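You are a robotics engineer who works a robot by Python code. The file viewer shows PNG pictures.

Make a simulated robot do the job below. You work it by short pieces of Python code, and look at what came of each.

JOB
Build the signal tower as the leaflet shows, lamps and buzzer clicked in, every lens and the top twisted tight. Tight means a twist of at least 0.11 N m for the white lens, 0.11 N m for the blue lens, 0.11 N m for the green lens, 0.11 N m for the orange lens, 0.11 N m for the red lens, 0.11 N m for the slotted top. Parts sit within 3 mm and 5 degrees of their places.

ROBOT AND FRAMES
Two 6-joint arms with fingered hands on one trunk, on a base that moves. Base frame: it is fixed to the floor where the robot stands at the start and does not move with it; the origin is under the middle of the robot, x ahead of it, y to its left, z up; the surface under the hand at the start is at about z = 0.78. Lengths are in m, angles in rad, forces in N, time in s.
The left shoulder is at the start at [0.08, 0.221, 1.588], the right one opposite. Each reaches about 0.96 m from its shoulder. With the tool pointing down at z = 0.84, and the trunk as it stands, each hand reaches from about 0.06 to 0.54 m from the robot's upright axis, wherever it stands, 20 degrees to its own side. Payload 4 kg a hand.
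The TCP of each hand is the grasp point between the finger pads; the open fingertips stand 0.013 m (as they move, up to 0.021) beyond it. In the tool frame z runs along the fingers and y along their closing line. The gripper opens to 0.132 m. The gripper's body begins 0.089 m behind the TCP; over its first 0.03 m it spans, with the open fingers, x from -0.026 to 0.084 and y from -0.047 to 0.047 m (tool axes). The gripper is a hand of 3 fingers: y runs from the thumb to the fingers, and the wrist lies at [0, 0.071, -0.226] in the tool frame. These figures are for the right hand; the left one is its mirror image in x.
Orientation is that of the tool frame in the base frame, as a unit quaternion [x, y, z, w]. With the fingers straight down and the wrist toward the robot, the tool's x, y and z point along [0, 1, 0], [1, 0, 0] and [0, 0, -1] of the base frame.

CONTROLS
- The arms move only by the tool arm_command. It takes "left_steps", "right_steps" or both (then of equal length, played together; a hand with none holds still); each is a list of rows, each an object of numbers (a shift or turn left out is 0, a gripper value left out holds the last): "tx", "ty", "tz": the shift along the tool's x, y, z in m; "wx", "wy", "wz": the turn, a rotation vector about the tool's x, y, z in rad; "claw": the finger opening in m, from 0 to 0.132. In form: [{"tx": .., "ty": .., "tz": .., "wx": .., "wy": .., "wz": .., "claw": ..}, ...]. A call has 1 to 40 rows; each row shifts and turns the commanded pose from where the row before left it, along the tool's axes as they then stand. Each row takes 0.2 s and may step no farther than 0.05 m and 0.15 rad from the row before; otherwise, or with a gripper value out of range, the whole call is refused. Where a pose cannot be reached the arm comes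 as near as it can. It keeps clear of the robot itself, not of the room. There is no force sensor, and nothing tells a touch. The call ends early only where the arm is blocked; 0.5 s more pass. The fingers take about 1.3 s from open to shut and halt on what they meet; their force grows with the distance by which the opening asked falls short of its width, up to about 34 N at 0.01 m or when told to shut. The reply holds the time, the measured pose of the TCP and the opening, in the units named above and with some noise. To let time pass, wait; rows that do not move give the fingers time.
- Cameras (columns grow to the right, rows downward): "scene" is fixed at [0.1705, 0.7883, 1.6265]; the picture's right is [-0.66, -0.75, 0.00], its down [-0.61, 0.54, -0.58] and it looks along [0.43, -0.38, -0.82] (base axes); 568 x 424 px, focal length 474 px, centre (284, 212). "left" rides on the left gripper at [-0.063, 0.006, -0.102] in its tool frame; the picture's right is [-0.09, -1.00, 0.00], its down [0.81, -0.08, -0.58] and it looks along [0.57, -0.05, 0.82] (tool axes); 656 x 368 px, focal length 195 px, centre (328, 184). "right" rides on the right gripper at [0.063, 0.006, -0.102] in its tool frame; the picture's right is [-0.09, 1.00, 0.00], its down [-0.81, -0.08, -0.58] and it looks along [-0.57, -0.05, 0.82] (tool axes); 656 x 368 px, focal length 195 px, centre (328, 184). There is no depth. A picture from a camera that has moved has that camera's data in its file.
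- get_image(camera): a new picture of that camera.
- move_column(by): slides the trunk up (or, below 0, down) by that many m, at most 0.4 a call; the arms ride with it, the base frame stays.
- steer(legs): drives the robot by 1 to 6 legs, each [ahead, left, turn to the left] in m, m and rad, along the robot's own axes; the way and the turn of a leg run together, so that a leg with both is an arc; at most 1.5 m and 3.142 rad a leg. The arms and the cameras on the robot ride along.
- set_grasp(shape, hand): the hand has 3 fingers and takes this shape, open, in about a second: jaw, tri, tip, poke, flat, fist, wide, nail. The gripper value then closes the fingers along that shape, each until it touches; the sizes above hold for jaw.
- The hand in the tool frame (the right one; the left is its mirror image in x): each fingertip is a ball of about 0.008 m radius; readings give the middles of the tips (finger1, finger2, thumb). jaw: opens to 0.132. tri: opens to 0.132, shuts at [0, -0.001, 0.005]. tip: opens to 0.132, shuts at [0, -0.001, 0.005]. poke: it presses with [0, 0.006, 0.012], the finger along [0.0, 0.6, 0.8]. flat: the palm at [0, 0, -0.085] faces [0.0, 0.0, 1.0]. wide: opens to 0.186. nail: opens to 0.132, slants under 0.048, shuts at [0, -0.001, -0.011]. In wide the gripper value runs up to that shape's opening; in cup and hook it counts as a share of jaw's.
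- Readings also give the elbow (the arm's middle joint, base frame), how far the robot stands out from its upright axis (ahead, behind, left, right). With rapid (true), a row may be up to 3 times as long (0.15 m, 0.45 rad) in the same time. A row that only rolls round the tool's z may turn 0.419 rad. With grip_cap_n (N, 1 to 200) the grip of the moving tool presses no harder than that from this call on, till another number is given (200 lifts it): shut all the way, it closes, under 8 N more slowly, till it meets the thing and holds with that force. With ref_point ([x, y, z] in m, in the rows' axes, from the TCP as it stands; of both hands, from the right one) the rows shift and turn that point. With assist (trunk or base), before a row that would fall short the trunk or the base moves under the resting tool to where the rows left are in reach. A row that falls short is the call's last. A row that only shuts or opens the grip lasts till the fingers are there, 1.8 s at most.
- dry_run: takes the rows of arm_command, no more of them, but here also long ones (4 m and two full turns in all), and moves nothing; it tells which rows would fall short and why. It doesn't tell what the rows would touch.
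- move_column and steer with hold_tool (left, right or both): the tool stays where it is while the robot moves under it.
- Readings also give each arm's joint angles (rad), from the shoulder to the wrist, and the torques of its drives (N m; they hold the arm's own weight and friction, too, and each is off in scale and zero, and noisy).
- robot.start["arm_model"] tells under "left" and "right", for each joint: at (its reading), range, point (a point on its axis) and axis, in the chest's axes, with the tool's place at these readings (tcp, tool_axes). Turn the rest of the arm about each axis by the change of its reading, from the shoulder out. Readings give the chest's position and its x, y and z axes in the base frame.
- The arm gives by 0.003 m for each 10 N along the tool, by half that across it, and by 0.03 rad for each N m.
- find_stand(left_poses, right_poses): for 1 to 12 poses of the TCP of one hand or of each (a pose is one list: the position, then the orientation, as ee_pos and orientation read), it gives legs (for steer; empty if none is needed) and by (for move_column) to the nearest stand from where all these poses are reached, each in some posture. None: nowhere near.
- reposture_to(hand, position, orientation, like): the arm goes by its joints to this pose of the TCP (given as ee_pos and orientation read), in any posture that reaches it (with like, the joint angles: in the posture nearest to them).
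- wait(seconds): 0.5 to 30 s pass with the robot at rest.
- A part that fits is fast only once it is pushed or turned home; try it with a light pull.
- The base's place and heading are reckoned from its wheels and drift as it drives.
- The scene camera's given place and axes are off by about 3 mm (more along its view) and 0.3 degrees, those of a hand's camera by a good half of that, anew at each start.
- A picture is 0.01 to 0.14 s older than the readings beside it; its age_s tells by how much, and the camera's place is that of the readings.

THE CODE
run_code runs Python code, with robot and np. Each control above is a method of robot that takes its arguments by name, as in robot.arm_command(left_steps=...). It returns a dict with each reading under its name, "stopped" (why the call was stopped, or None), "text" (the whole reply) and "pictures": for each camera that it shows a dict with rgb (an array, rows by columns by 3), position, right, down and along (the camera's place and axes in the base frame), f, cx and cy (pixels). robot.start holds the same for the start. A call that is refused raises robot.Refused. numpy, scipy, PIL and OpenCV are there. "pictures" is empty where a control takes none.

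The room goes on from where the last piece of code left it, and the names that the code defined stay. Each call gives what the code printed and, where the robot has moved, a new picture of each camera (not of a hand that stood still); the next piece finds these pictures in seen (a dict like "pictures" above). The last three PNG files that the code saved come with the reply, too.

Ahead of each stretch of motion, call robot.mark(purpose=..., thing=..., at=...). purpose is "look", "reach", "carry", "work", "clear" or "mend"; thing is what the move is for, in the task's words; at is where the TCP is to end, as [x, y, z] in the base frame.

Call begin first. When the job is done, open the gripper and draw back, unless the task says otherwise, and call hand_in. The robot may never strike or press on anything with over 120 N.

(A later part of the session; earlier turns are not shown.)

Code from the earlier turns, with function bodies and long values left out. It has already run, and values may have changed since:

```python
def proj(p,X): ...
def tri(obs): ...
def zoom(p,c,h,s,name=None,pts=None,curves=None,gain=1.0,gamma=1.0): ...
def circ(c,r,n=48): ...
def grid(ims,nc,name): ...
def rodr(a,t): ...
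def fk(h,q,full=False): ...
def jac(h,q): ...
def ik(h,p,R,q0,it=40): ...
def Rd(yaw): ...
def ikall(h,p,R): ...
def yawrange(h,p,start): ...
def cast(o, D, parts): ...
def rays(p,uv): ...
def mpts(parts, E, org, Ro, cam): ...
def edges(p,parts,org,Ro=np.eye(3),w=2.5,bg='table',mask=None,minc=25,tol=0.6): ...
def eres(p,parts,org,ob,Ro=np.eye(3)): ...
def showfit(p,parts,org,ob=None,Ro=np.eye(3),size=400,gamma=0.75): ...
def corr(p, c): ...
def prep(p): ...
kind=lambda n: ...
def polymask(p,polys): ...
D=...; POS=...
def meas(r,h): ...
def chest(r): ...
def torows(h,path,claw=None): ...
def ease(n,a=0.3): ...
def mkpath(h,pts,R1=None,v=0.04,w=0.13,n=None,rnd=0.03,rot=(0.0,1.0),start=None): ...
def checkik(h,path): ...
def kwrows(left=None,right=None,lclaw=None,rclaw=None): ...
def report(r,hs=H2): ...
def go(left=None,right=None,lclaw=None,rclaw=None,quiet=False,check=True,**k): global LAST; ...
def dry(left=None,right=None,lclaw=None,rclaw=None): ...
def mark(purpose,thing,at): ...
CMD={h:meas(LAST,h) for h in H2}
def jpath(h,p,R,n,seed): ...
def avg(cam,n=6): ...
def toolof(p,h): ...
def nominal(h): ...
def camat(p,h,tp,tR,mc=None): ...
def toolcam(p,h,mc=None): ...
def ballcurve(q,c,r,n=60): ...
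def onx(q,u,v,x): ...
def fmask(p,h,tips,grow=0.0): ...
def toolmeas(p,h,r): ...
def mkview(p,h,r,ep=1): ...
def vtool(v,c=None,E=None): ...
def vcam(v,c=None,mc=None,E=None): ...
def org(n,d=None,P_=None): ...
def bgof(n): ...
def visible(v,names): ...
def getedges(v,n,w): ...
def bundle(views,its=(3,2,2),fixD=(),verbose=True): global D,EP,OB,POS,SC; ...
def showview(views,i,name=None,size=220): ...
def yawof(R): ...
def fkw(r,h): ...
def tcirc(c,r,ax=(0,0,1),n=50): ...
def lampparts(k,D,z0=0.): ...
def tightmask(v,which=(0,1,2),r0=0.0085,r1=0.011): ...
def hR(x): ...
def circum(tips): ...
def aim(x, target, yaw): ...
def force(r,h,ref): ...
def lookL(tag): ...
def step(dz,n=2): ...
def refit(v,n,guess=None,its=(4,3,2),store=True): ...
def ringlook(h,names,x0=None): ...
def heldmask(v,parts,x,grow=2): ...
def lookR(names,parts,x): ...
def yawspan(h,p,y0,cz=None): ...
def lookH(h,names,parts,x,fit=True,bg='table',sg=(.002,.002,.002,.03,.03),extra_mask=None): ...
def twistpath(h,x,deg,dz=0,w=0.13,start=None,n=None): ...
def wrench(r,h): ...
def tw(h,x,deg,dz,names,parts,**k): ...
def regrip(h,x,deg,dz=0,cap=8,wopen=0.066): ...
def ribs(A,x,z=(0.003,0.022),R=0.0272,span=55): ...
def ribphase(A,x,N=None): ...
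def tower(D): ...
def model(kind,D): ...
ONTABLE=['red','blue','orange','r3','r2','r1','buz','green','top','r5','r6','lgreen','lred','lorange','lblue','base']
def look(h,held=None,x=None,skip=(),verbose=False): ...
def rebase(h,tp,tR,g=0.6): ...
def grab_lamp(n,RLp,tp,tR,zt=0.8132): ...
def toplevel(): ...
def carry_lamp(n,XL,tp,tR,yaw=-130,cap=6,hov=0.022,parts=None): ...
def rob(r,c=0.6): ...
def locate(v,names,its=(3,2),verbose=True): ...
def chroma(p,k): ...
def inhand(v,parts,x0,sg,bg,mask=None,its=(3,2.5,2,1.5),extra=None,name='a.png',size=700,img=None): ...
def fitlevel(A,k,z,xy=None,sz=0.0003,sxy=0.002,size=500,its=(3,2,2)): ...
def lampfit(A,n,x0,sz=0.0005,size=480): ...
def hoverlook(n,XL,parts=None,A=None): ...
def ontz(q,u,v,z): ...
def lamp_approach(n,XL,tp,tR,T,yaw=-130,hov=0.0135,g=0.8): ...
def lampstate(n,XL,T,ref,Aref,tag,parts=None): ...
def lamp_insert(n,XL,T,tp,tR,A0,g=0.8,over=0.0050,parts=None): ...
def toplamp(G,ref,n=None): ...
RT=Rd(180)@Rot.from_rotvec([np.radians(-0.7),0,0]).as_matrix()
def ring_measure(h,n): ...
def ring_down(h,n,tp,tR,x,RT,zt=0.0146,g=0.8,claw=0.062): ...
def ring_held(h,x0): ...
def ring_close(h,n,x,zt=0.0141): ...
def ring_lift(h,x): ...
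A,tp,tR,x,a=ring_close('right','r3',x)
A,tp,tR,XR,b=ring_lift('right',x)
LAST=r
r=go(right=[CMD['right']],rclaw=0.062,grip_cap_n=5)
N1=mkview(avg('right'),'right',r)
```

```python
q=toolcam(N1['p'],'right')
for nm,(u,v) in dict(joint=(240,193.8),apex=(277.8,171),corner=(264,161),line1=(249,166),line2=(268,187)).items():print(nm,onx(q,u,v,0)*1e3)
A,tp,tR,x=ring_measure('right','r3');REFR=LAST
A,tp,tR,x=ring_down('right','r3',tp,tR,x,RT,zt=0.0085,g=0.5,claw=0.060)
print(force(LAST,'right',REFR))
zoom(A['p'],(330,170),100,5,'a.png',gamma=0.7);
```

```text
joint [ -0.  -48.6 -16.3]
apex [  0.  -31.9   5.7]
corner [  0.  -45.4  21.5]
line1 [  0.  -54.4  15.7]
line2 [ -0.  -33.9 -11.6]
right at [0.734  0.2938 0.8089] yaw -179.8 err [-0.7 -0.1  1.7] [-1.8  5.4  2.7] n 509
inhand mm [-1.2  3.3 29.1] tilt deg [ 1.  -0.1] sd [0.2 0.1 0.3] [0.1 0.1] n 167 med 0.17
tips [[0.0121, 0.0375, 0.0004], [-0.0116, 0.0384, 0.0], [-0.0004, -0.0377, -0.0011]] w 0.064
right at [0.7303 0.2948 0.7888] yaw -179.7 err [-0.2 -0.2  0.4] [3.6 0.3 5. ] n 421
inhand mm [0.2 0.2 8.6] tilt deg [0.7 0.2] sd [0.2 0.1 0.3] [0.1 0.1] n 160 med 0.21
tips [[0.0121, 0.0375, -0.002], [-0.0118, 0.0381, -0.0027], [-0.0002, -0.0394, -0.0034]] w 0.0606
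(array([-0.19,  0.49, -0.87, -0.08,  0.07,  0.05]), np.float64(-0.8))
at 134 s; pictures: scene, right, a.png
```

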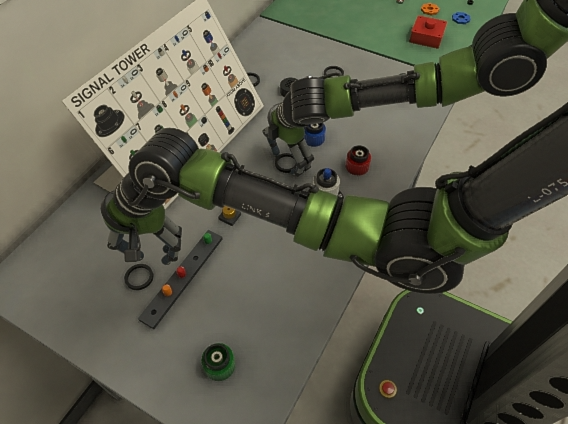

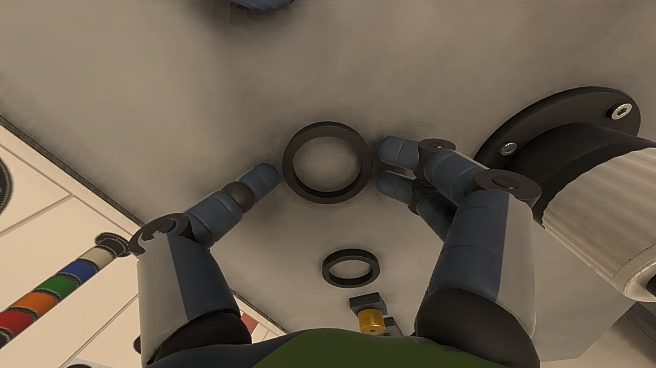

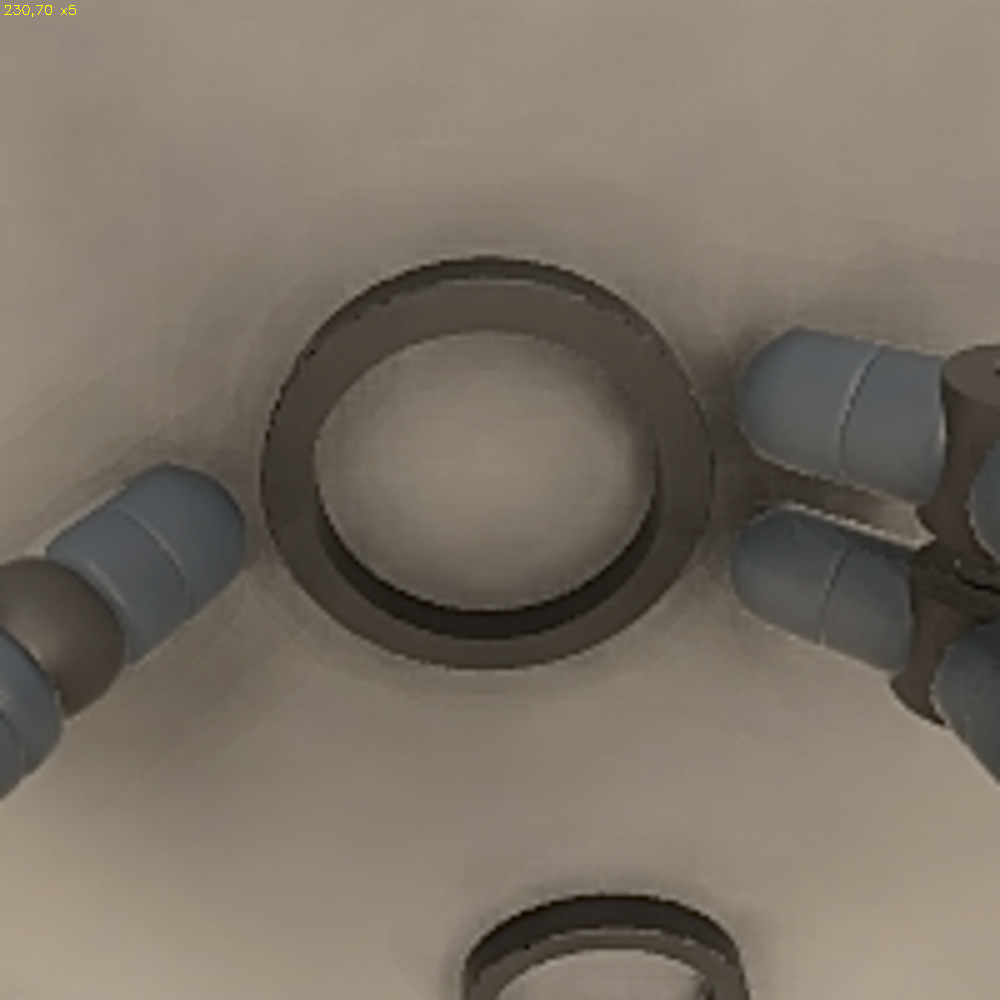

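```python
p,R=CMD['right']
r=go(right=[(p,R),(p-[0,0,0.0015],R),(p-[0,0,0.003],R)],rclaw=0.055)
A,tp,tR,x=ring_measure('right','r3');print(force(LAST,'right',REFR),circum(LAST['right_fingertips']))
zoom(A['p'],(330,170),100,5,'a.png',gamma=0.7);
```

```text
t 135.3 chest [0.1664, 0.1611, 1.4877]
right pos [0.7298 0.2949 0.786 ] err mm [-0.7 -0.1  0.6] rot mrad [2.9 1.9 5.6] w 0.0554 tq [0.56, 16.62, -0.07, 8.5, -0.47, 0.61, 0.19]
right at [0.7305 0.2951 0.7864] yaw -179.8 err [-0.   0.1  1. ] [2.1 0.8 4.1] n 427
inhand mm [0.6 0.6 6. ] tilt deg [0.7 0.1] sd [0.2 0.1 0.3] [0.1 0.1] n 159 med 0.2
tips [[0.0118, 0.0349, -0.0061], [-0.0118, 0.0352, -0.0056], [-0.0003, -0.0367, -0.0071]] w 0.0554
(array([-0.47, -0.11, -0.53, -0.08,  0.06,  0.03]), np.float64(-0.7)) (array([-0.00044369,  0.0001467 ]), np.float64(0.03684697849418118))
at 135 s; pictures: scene, right, a.png
```

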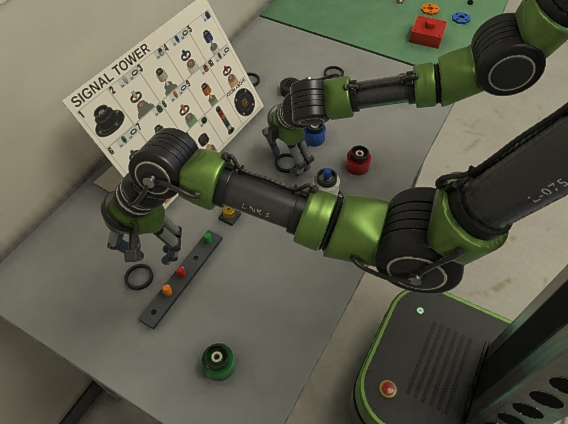

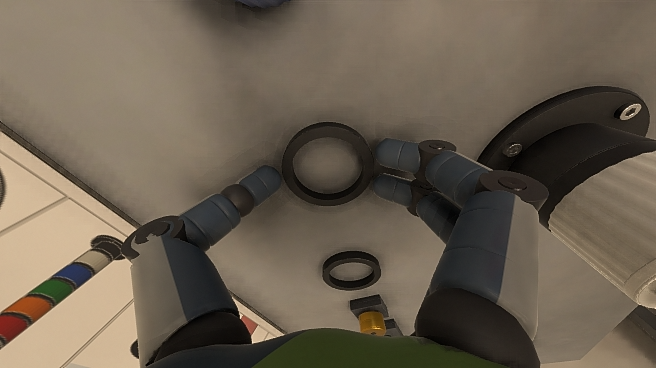

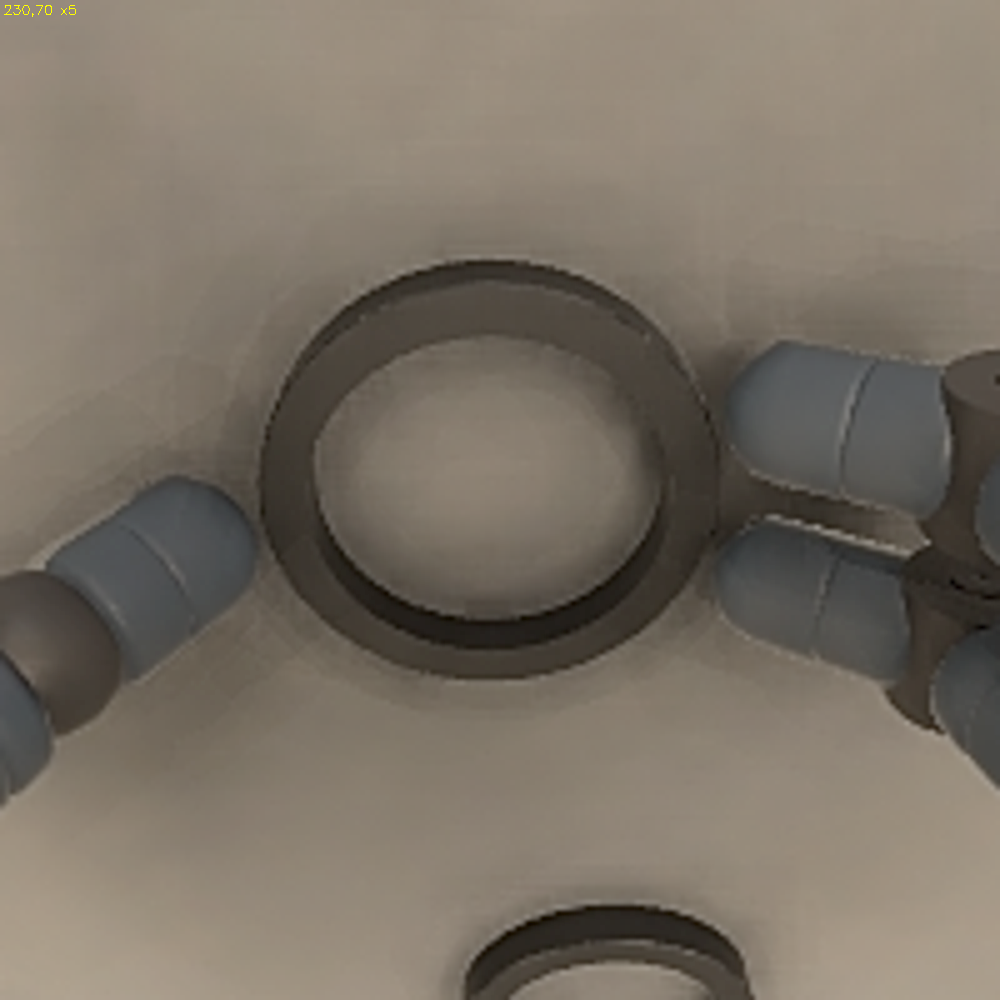

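```python
p,R=CMD['right'];p=p+R@[0.0003,0.0002,0]
r=go(right=[(p-[0,0,0.0025],R),(p-[0,0,0.0048],R)])
A,tp,tR,x=ring_measure('right','r3');print(force(LAST,'right',REFR))
r=go(right=[CMD['right']],rclaw=0.0,grip_cap_n=5)
ONTABLE.remove('r3')
A,tp,tR,x,a=ring_held('right',x);print(force(LAST,'right',REFR))
zoom(A['p'],(330,170),100,5,'a.png',gamma=0.7);
```

```text
t 136.1 chest [0.1649, 0.1601, 1.4871]
right pos [0.7292 0.2954 0.7837] err mm [-1.1  0.7  3.1] rot mrad [ 2.9 -3.7  5.6] w 0.0545 tq [0.16, 14.46, -0.46, 6.52, -0.13, 0.45, 0.21]
right at [0.7306 0.2947 0.7839] yaw -179.7 err [ 0.2 -0.   3.3] [ 3.  -3.6  5.1] n 420
inhand mm [0.2 0.7 3.5] tilt deg [0.5 0.2] sd [0.2 0.1 0.3] [0.1 0.1] n 160 med 0.22
tips [[0.0118, 0.0349, -0.0061], [-0.0121, 0.0361, -0.006], [0.0, -0.0361, -0.0074]] w 0.0545
(array([-0.87, -2.27, -2.51,  0.26, -0.1 ,  0.05]), np.float64(-5.7))
t 137.0 chest [0.1676, 0.1596, 1.4868]
right pos [0.7307 0.2936 0.7816] err mm [ 0.4 -1.1  1. ] rot mrad [ 2.9 -0.9  5.6] w 0.0502 tq [0.85, 16.73, -0.3, 8.12, -0.23, 0.34, 0.12]
right at [0.7297 0.2945 0.7817] yaw -179.8 err [-0.6 -0.2  1.1] [2.5 0.2 3.4] n 242
inhand mm [-0.2  0.8  1.2] tilt deg [0.8 0.5] sd [0.2 0.1 0.4] [0.6 0.6] n 151 med 0.19
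tips [[0.0124, 0.0318, -0.0084], [-0.0115, 0.0327, -0.0094], [-0.0002, -0.033, -0.0112]] w 0.0502 (array([-0.00073697,  0.00072941]), np.float64(0.03373368436520635)) ring z above table 0.8
(array([-0.18,  0.  , -0.91,  0.16, -0.21, -0.04]), np.float64(-1.8))
at 137 s; pictures: scene, right, a.png
```

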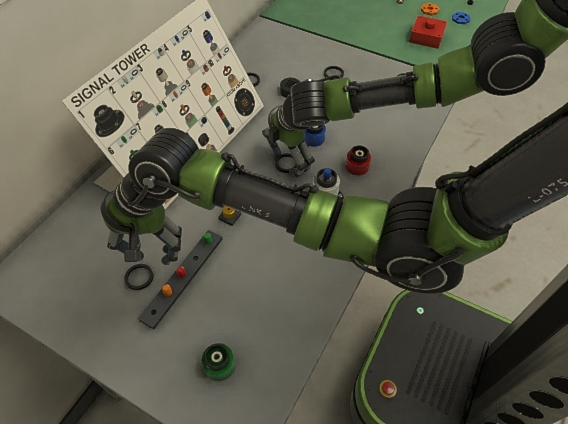

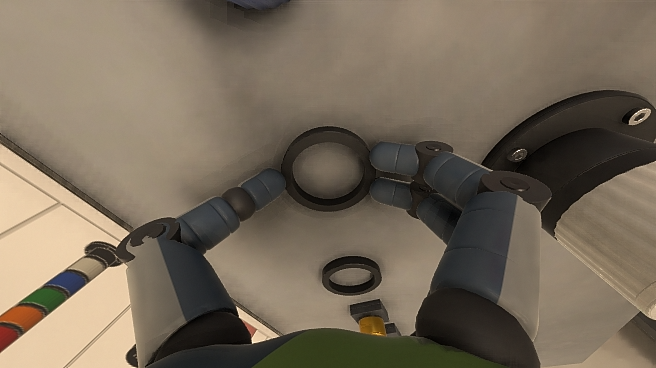

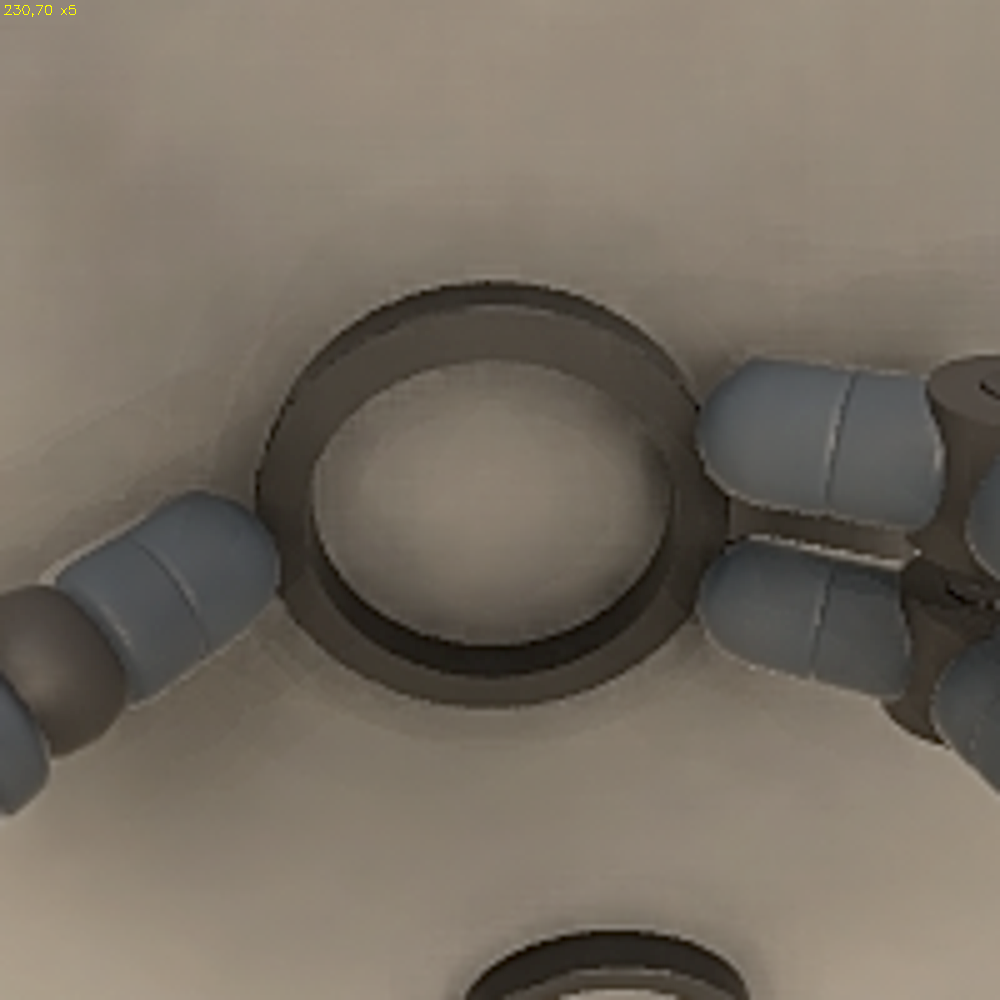

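```python
mark('carry','ring',np.r_[POS['base'],0.86])
p,R=CMD['right'];go(right=[(p+[0,0,z],R) for z in (0.006,0.014)],quiet=True)
A,tp,tR,XR,a=ring_held('right',x)
grid([a,zoom(A['p'],(330,170),80,4,gamma=0.7)],2,'a.png')
```

```text
right at [0.73   0.2939 0.7945] yaw -179.8 err [-0.3 -0.8 -0.2] [ 1.8 -1.1  3.2] n 317
inhand mm [-0.4  0.4 13.3] tilt deg [1.6 1.4] sd [0.3 0.2 0.7] [1.5 0.8] n 87 med 0.2
tips [[0.0121, 0.0119, -0.0111], [-0.0124, 0.0119, -0.0115], [-0.0005, -0.0115, -0.0116]] w 0.0076 (array([-0.00015   ,  0.00340385]), np.float64(0.01490795526480794)) ring z above table 1.5
at 139 s; pictures: scene, right, a.png
```

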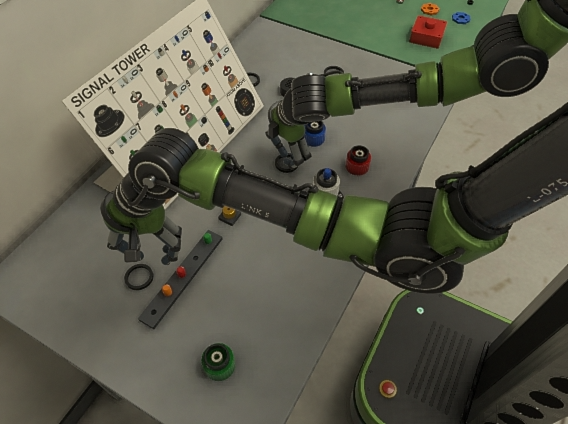

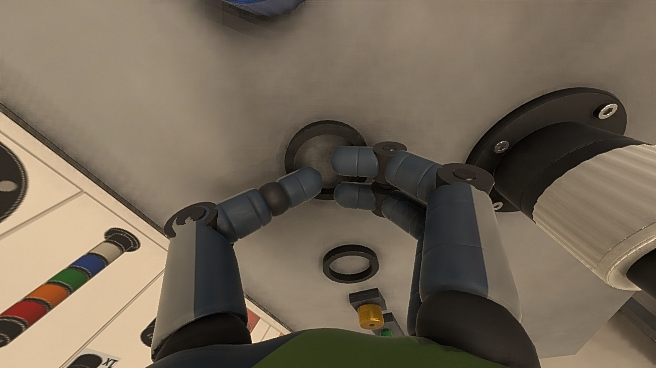

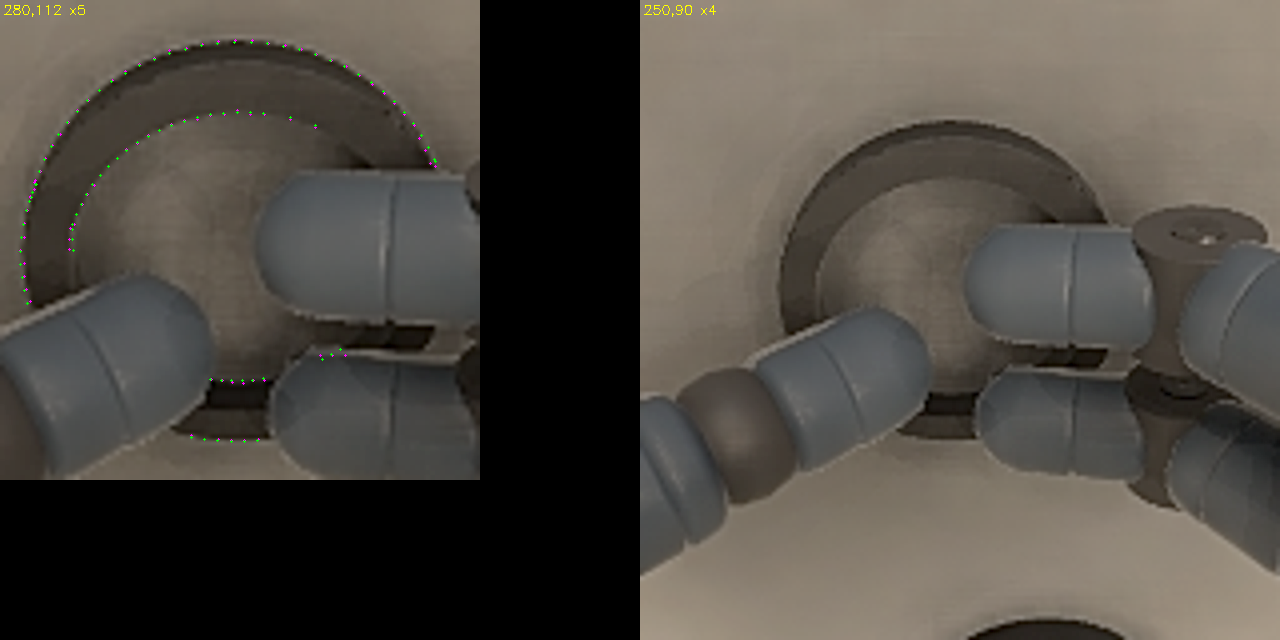

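```python
POS['r3']=(tp+tR@XR[:3])[:2];ONTABLE.append('r3')
p,R=CMD['right']
mark('mend','ring',np.r_[POS['r3'],0.794])
go(right=[(p+[0,0,0.006],R),(p+[0,0,0.012],R)],quiet=True)
r=robot.set_grasp(shape='jaw',hand='right');LAST=r
go(right=[CMD['right']],rclaw=0.0545,grip_cap_n=10,quiet=True)
A,tp,tR,x=ring_measure('right','r3');REFR=LAST
q=toolcam(A['p'],'right')
ring=tp+tR@x[:3];rebase('right',tp,tR,0.5)
tgt=ring-RT@[0,0.0004,0.0165]
go(right=mkpath('right',[tgt+[0,0,0.005],tgt],RT,n=4,rnd=0.003,rot=(0,0.7)),quiet=True)
A,tp,tR,x=ring_measure('right','r3');print(force(LAST,'right',REFR),circum(LAST['right_fingertips']))
zoom(A['p'],(330,170),100,5,'a.png',gamma=0.7);
```

```text
right at [0.7303 0.2938 0.807 ] yaw -179.9 err [ 0.  -0.9  0.4] [ 3.4 -0.9  1.7] n 509
inhand mm [-0.6  0.6 27. ] tilt deg [0.6 0.2] sd [0.2 0.1 0.3] [0.1 0.1] n 173 med 0.19
tips [[0.0126, 0.0334, 0.0046], [-0.0123, 0.0344, 0.0049], [-0.0001, -0.0329, 0.0044]] w 0.0513
right at [0.7297 0.2946 0.7964] yaw -179.9 err [-0.4  0.2 -0.1] [4.1 1.6 1.3] n 478
inhand mm [ 0.3  0.  16.5] tilt deg [0.8 0.2] sd [0.2 0.1 0.3] [0.1 0.1] n 155 med 0.18
tips [[0.0117, 0.0353, 0.005], [-0.0121, 0.0352, 0.0045], [-0.0001, -0.0362, 0.0041]] w 0.055
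(array([-0.54,  0.19, -0.35, -0.16,  0.08,  0.06]), np.float64(-0.1)) (array([-0.00005406,  0.00051612]), np.float64(0.03671615322093246))
at 144 s; pictures: scene, right, a.png
```

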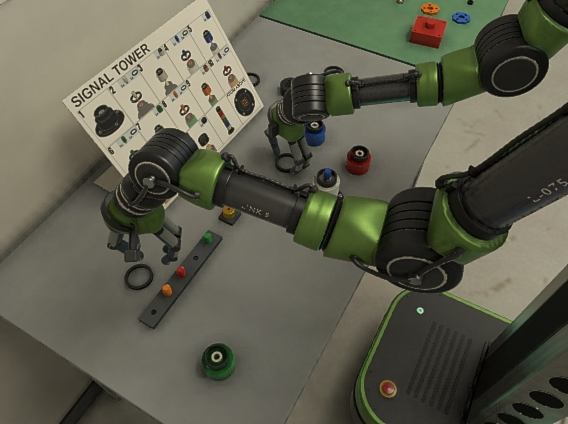

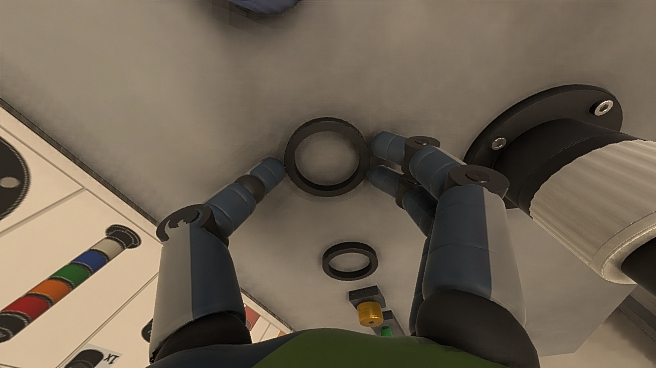

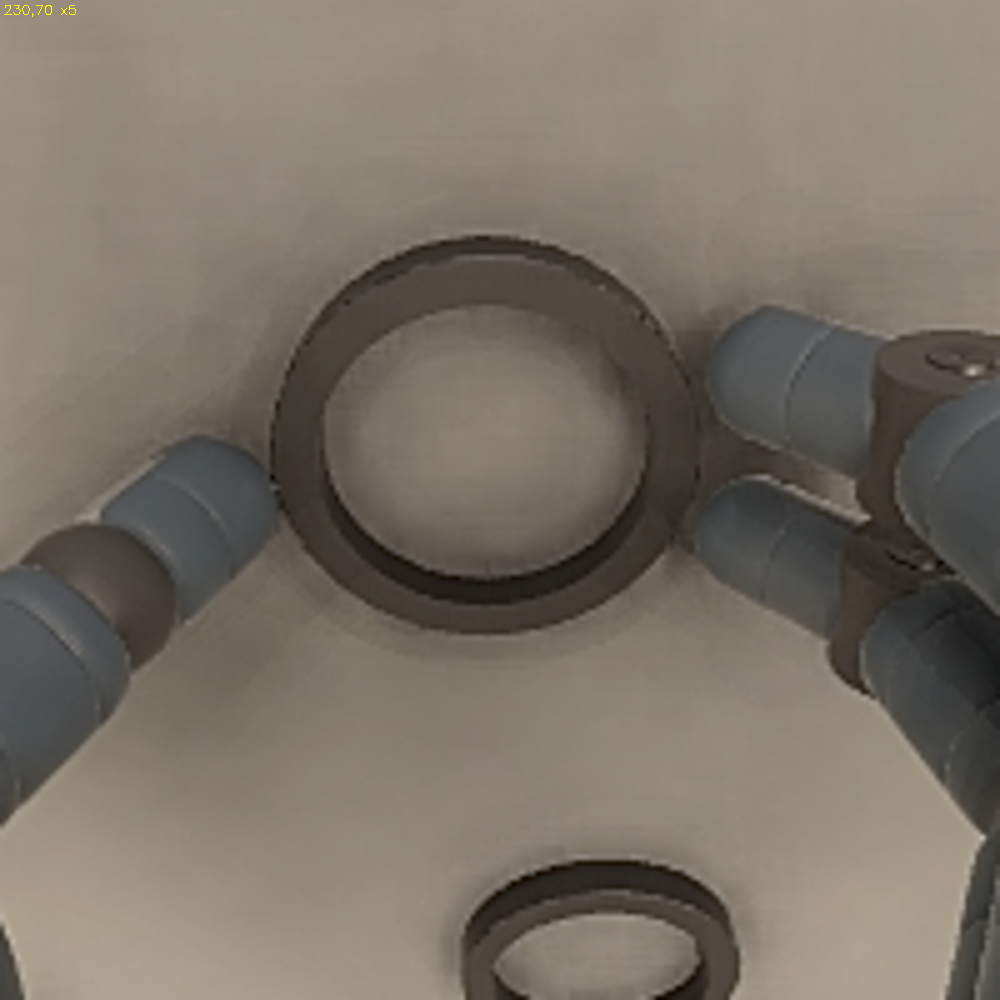

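```python
p,R=CMD['right']
go(right=[(p-[0,0,0.002],R),(p-[0,0,0.0038],R)],quiet=True)
A,tp,tR,x=ring_measure('right','r3');print(force(LAST,'right',REFR),circum(LAST['right_fingertips']))
```

```text
right at [0.7301 0.2942 0.7946] yaw -179.9 err [ 0.  -0.3  1.9] [ 4.2 -0.9  1.5] n 462
inhand mm [-0.2  0.6 14.6] tilt deg [0.7 0.3] sd [0.2 0.1 0.3] [0.1 0.1] n 154 med 0.18
tips [[0.0117, 0.0353, 0.005], [-0.0121, 0.0352, 0.0045], [-0.0001, -0.0362, 0.0041]] w 0.0552
(array([ 0.22, -1.84, -0.68, -0.04, -0.15,  0.02]), np.float64(-2.3)) (array([-0.00005406,  0.00051612]), np.float64(0.03671615322093246))
at 145 s; pictures: scene, a.png
```

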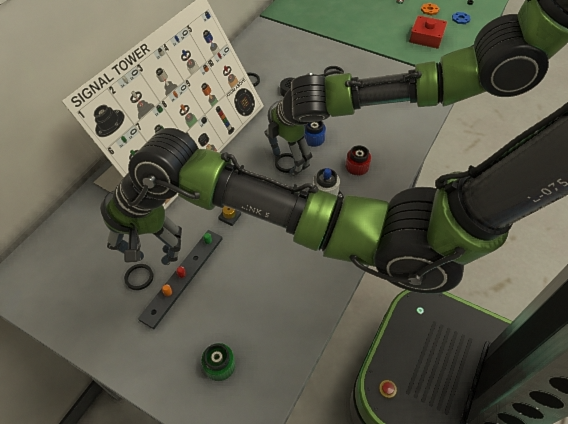

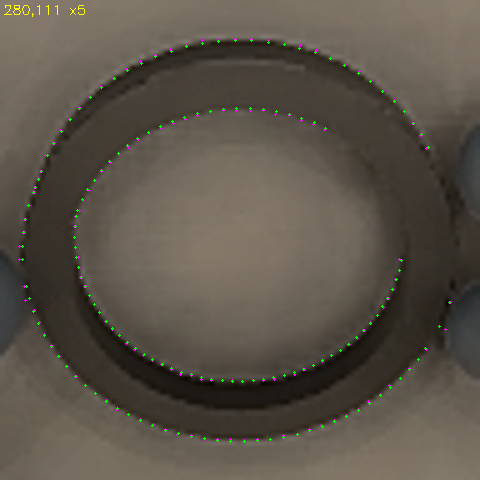

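```python
p,R=CMD['right']
pa=[(p+[0,0,0.003],R),(p+[0,0,0.0054],R)]
go(right=pa+[pa[-1]]*2,rclaw=[None,None,None,0.0],grip_cap_n=5,quiet=True)
ONTABLE.remove('r3')
A,tp,tR,x,a=ring_held('right',np.r_[x[:2],0.018,x[3:]]);print(force(LAST,'right',REFR))
grid([a,zoom(A['p'],(330,170),80,4,gamma=0.7)],2,'a.png')
```

```text
right at [0.7296 0.2946 0.7989] yaw -179.8 err [-0.4  0.2  0.7] [ 2.5 -1.2  2.9] n 339
inhand mm [-0.   0.1 18.4] tilt deg [1.  0.6] sd [0.3 0.1 0.5] [0.7 0.7] n 148 med 0.15
tips [[0.0118, 0.0283, 0.0053], [-0.012, 0.0307, 0.005], [0.0008, -0.032, 0.0042]] w 0.0445 (array([-0.00308864, -0.00013731]), np.float64(0.03209910113191139)) ring z above table 0.8
(array([ 0.59, -0.21, -0.52,  0.02, -0.12, -0.03]), np.float64(-1.1))
at 146 s; pictures: scene, right, a.png
```

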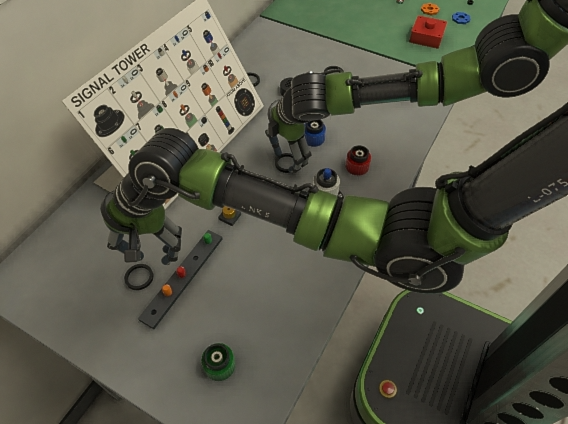

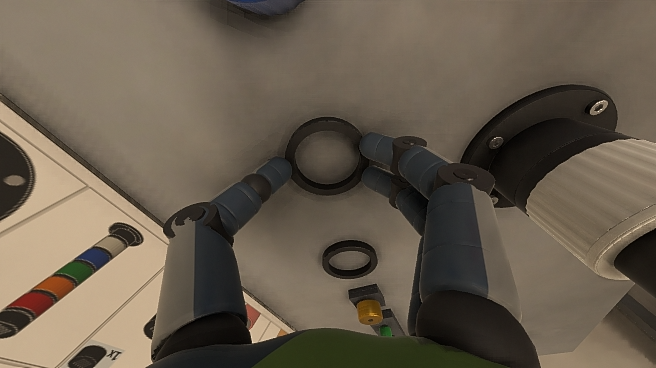

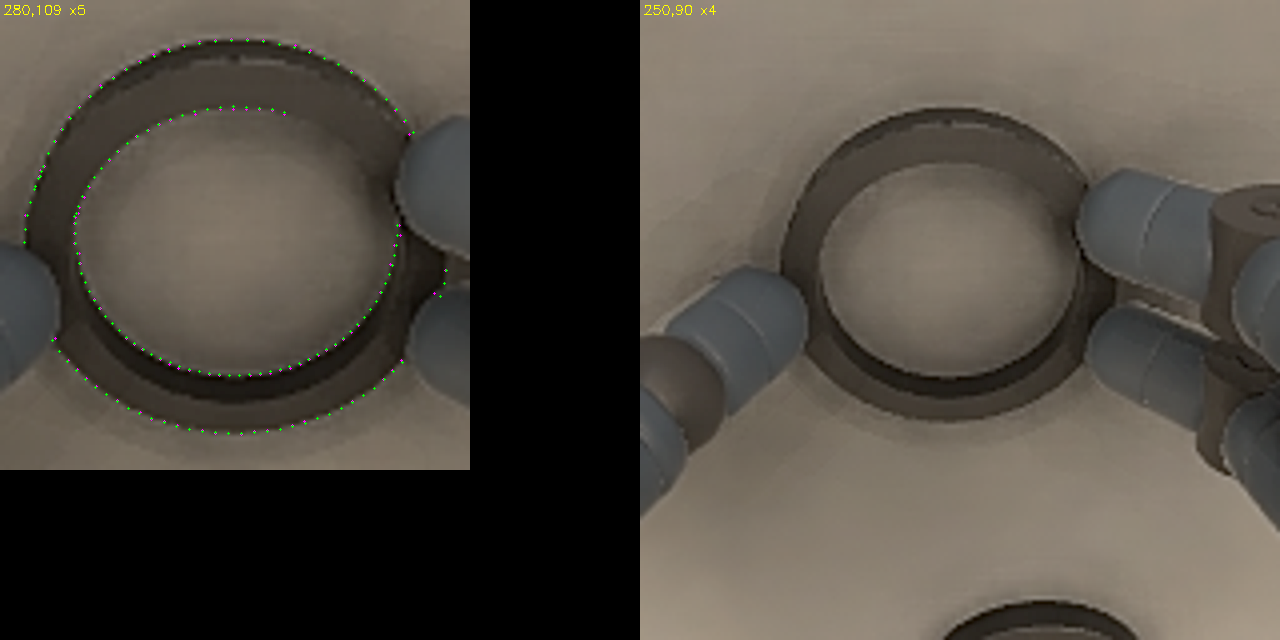

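```python
p,R=CMD['right']
go(right=[(p+[0,0,z],R) for z in (0.0007,0.0014,0.0022,0.003)],quiet=True)
A,tp,tR,x,a=ring_held('right',x);print(force(LAST,'right',REFR))
grid([a,zoom(A['p'],(330,170),80,4,gamma=0.7)],2,'a.png')
```

```text
right at [0.73   0.2949 0.8008] yaw -179.8 err [ 0.   0.4 -0.3] [ 2.6 -0.7  3.3] n 341
inhand mm [ 0.2 -0.2 20.2] tilt deg [0.7 0.7] sd [0.3 0.1 0.6] [0.8 0.8] n 131 med 0.15
tips [[0.012, 0.0262, 0.0057], [-0.0123, 0.0262, 0.0045], [-0.0001, -0.0271, 0.0029]] w 0.0383 (array([-0.00015  ,  0.0009348]), np.float64(0.028034847589277264)) ring z above table 0.9
(array([ 0.47, -0.68, -0.01, -0.04, -0.08,  0.1 ]), np.float64(-0.5))
at 148 s; pictures: scene, right, a.png
```

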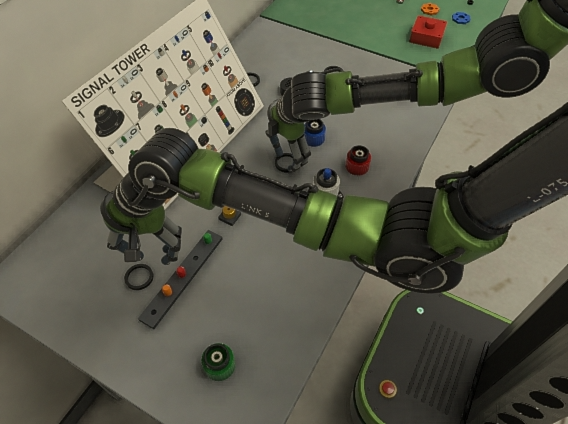

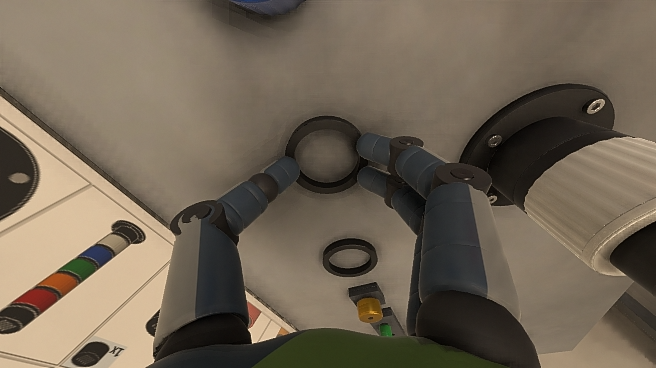

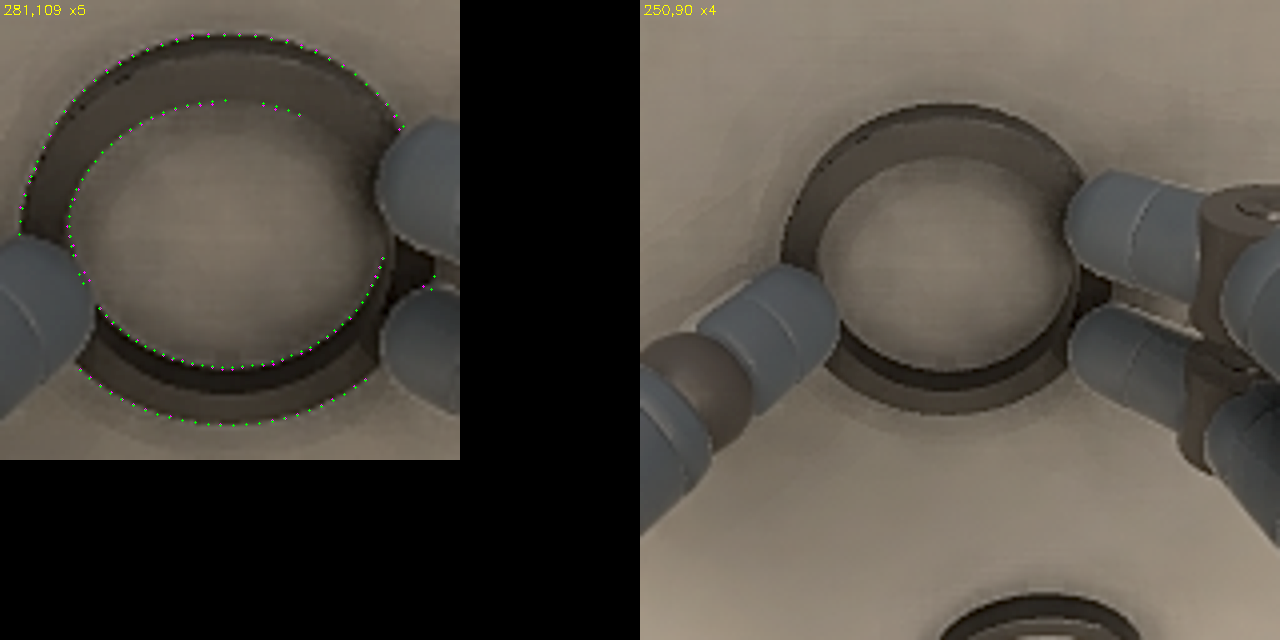

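```python
p,R=CMD['right']
go(right=[(p+[0,0,z],R) for z in (0.001,0.002,0.003,0.0045)],quiet=True)
A,tp,tR,x,a=ring_held('right',x);print(force(LAST,'right',REFR))
grid([a,zoom(A['p'],(330,170),80,4,gamma=0.7)],2,'a.png')
```

```text
right at [0.7302 0.2954 0.8057] yaw -179.8 err [0.2 0.9 0.1] [ 3.  -1.3  2.9] n 346
inhand mm [-0.  -1.1 20.8] tilt deg [ 0.5 -0.7] sd [0.3 0.1 0.6] [0.9 0.9] n 123 med 0.14
tips [[0.0117, 0.0257, 0.0036], [-0.012, 0.0263, 0.0046], [-0.0001, -0.0264, 0.0041]] w 0.0372 (array([-0.00077936,  0.00114014]), np.float64(0.02754852177087836)) ring z above table 5.2
(array([-0.17,  0.71, -0.03,  0.01,  0.03,  0.02]), np.float64(0.4))
at 149 s; pictures: scene, right, a.png
```

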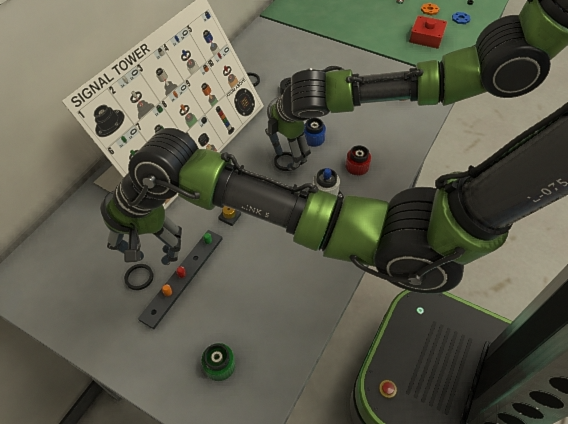

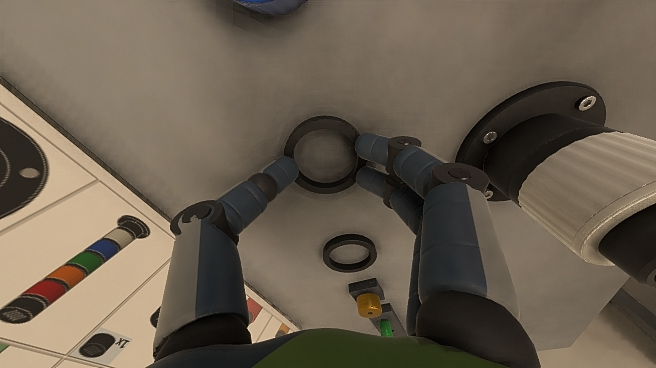

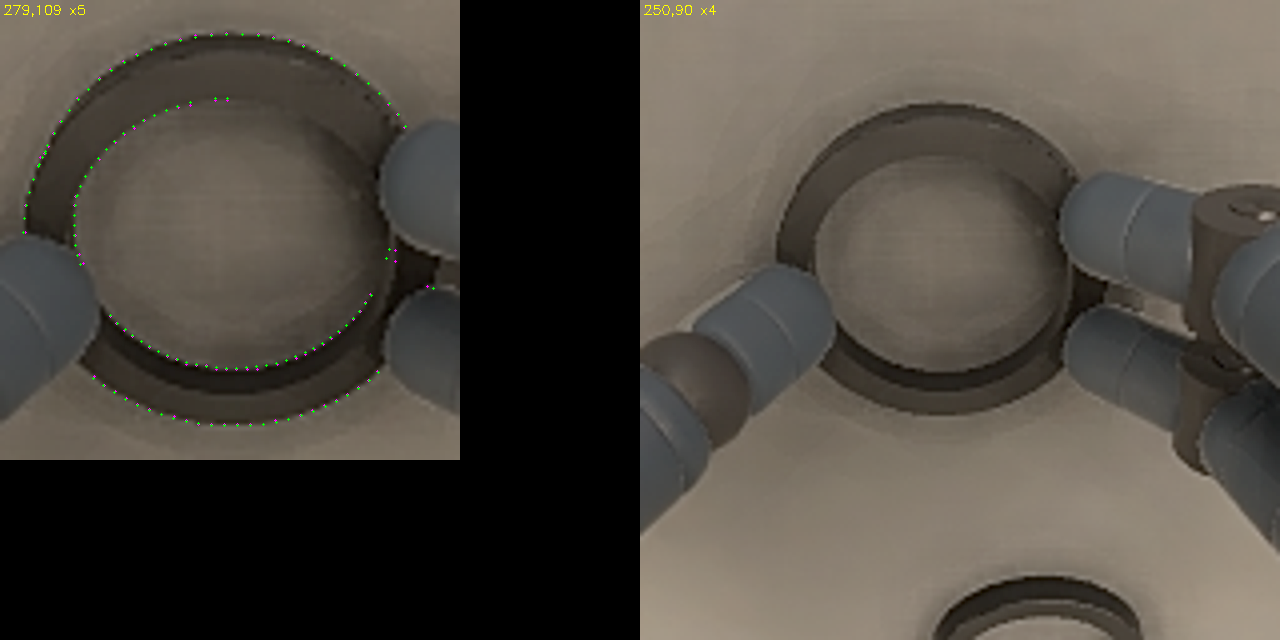

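```python
XR=x.copy()
def ring_carry(h,XR,tp,tR,yaw,via=None):
    k,z=toplevel();zl=D['zt']+z+D['Hl']+D['Hs']+0.0205
    rebase(h,tp,tR,0.5);p=CMD[h][0]
    p1,R1=aim(XR,np.r_[POS['base'],zl+0.007],yaw)
    pts=[np.r_[p[:2],p1[2]+0.015]] if via is None else via(p,p1)
    pa=mkpath(h,pts+[p1+[0,0,0.012],p1],R1,v=0.028,rnd=0.04)
    go(**{h:pa},quiet=True)
    return ring_align(h,XR)
def ring_align(h,XR,fit=True):
    k,z=toplevel()
    A,tp,tR=look(h,model('ring',D),XR)
    xl,b=fitlevel(A,k,z,sz=0.0001,size=480)
    q=vcam(A);rc=tp+tR@XR[:3];ax=(tR@hR(XR))[:,2];N_=np.r_[xl[:2],xl[2]+D['Hl']+D['Hn']]
    print('ring off neck top',((rc-N_)*1e3).round(1),ax.round(3),'w',LAST[h+'_width'])
    grid([b,zoom(q,(328,155),56,7,curves=[circ(N_,D['Rn']),tcirc(rc+ax*0.007,.0218,ax),tcirc(rc+ax*0.007,.0278,ax)],gamma=0.6)],2,'a.png')
    return A,tp,tR,N_
mark('carry','ring',np.r_[POS['base'],0.875])
A,tp,tR,N_=ring_carry('right',XR,tp,tR,180)
```

```text
right at [0.5895 0.3065 0.9126] yaw -179.8 err [-0.2 -0.   1.2] [ 0.5 -1.5  3.9] n 619
level white off [ 0.2 -0.1] z 817.3 n 112 med 0.21
ring off neck top [-0.3  0.1 25.8] [-0.001 -0.     1.   ] w 0.0376
at 152 s; pictures: scene, right, a.png
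```

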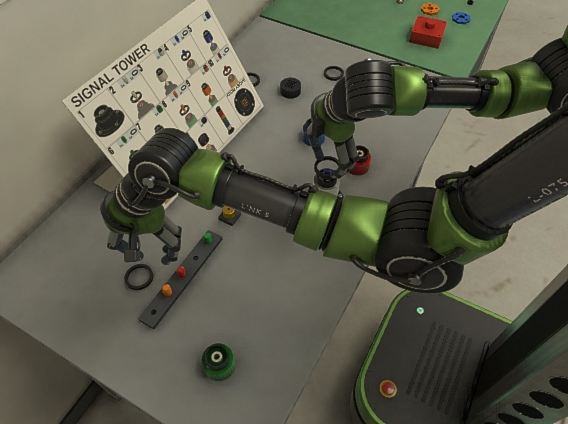

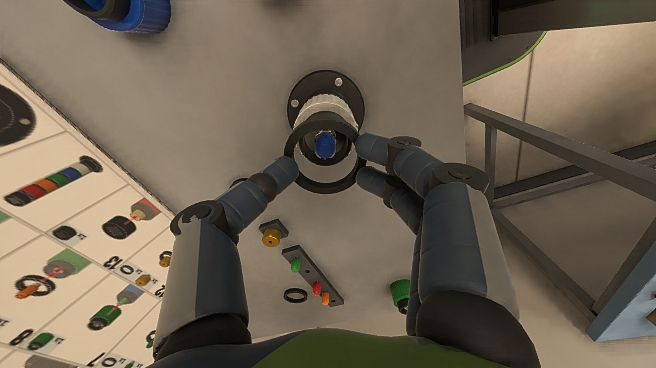

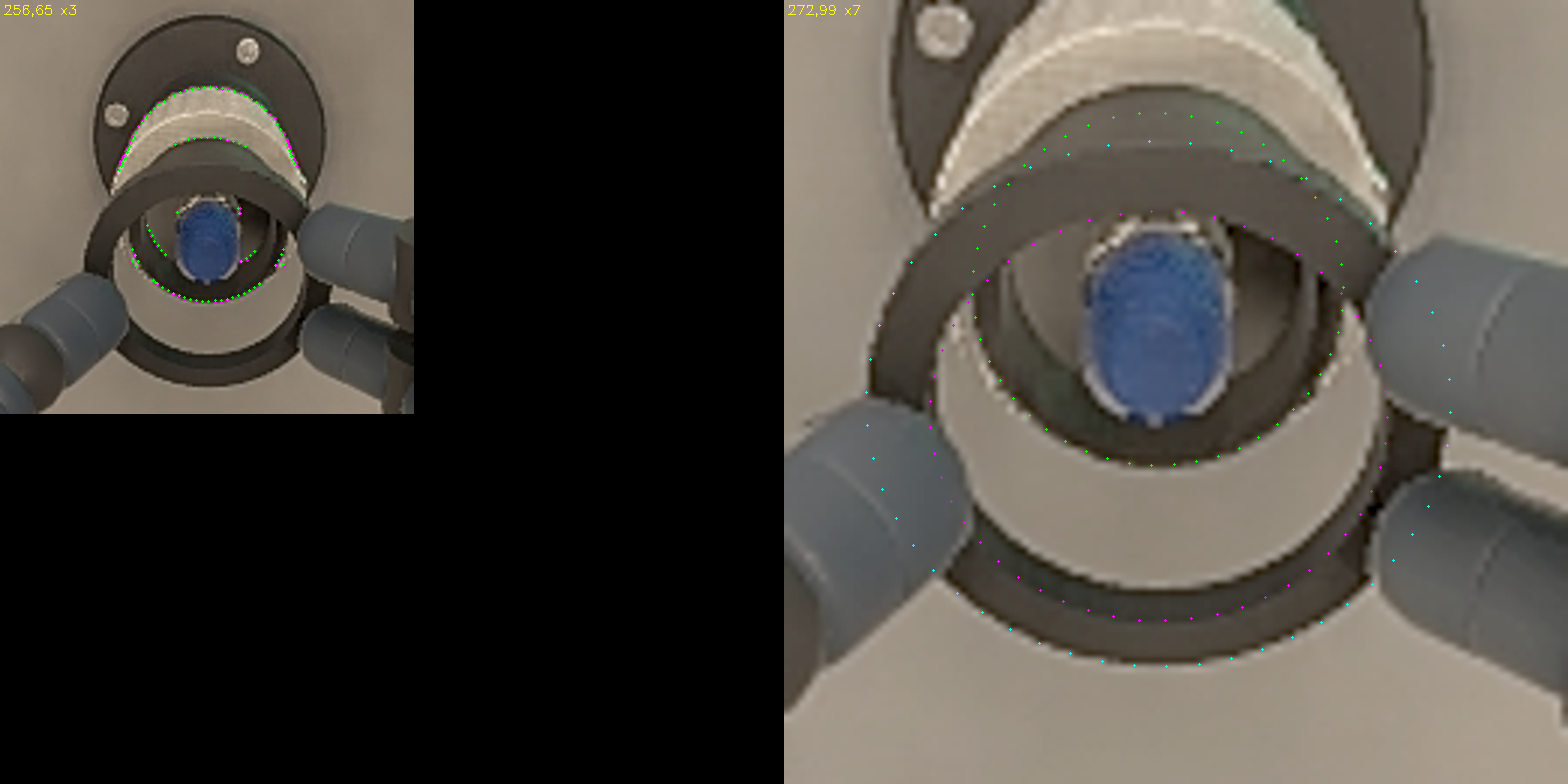

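```python
def ring_lower(h,XR,tp,tR,N_,hgt,g=0.7,n=6):
    off=tp+tR@XR[:3]-N_;p,R=CMD[h];d=np.r_[-off[:2]*g,0];dz=off[2]-hgt
    go(**{h:mkpath(h,[p+d-[0,0,min(0.5*dz,0.008,max(off[2]-0.0012,0.0005))],p+d-[0,0,dz]],n=n,rnd=0.002)},quiet=True)
    A,tp,tR,N_=ring_align(h,XR);return A,tp,tR,N_
A,tp,tR,N_=ring_lower('right',XR,tp,tR,N_,0.003);REFR=LAST
if np.linalg.norm((tp+tR@XR[:3]-N_)[:2])<0.0011:
    A,tp,tR,N_=ring_lower('right',XR,tp,tR,N_,-0.0095,n=5);print(force(LAST,'right',REFR))
```

```text
right at [0.5909 0.3061 0.8899] yaw -179.8 err [ 0.9 -0.3  1.2] [ 0.4 -1.   3.6] n 585
level white off [ 0.1 -0.2] z 817.3 n 66 med 0.22
ring off neck top [ 1.1 -0.1  3. ] [-0.001 -0.     1.   ] w 0.0376
right at [0.5896 0.3068 0.8774] yaw -179.8 err [0.4 0.3 1.3] [ 1.6 -1.9  3.2] n 494
level white off [-0.   0.1] z 817.3 n 75 med 0.25
ring off neck top [-0.1  0.3 -9.4] [-0.002 -0.002  1.   ] w 0.0379
(array([ 0.34, -0.44, -0.89,  0.32, -0.09,  0.09]), np.float64(-2.4))
at 155 s; pictures: scene, right, a.png
```

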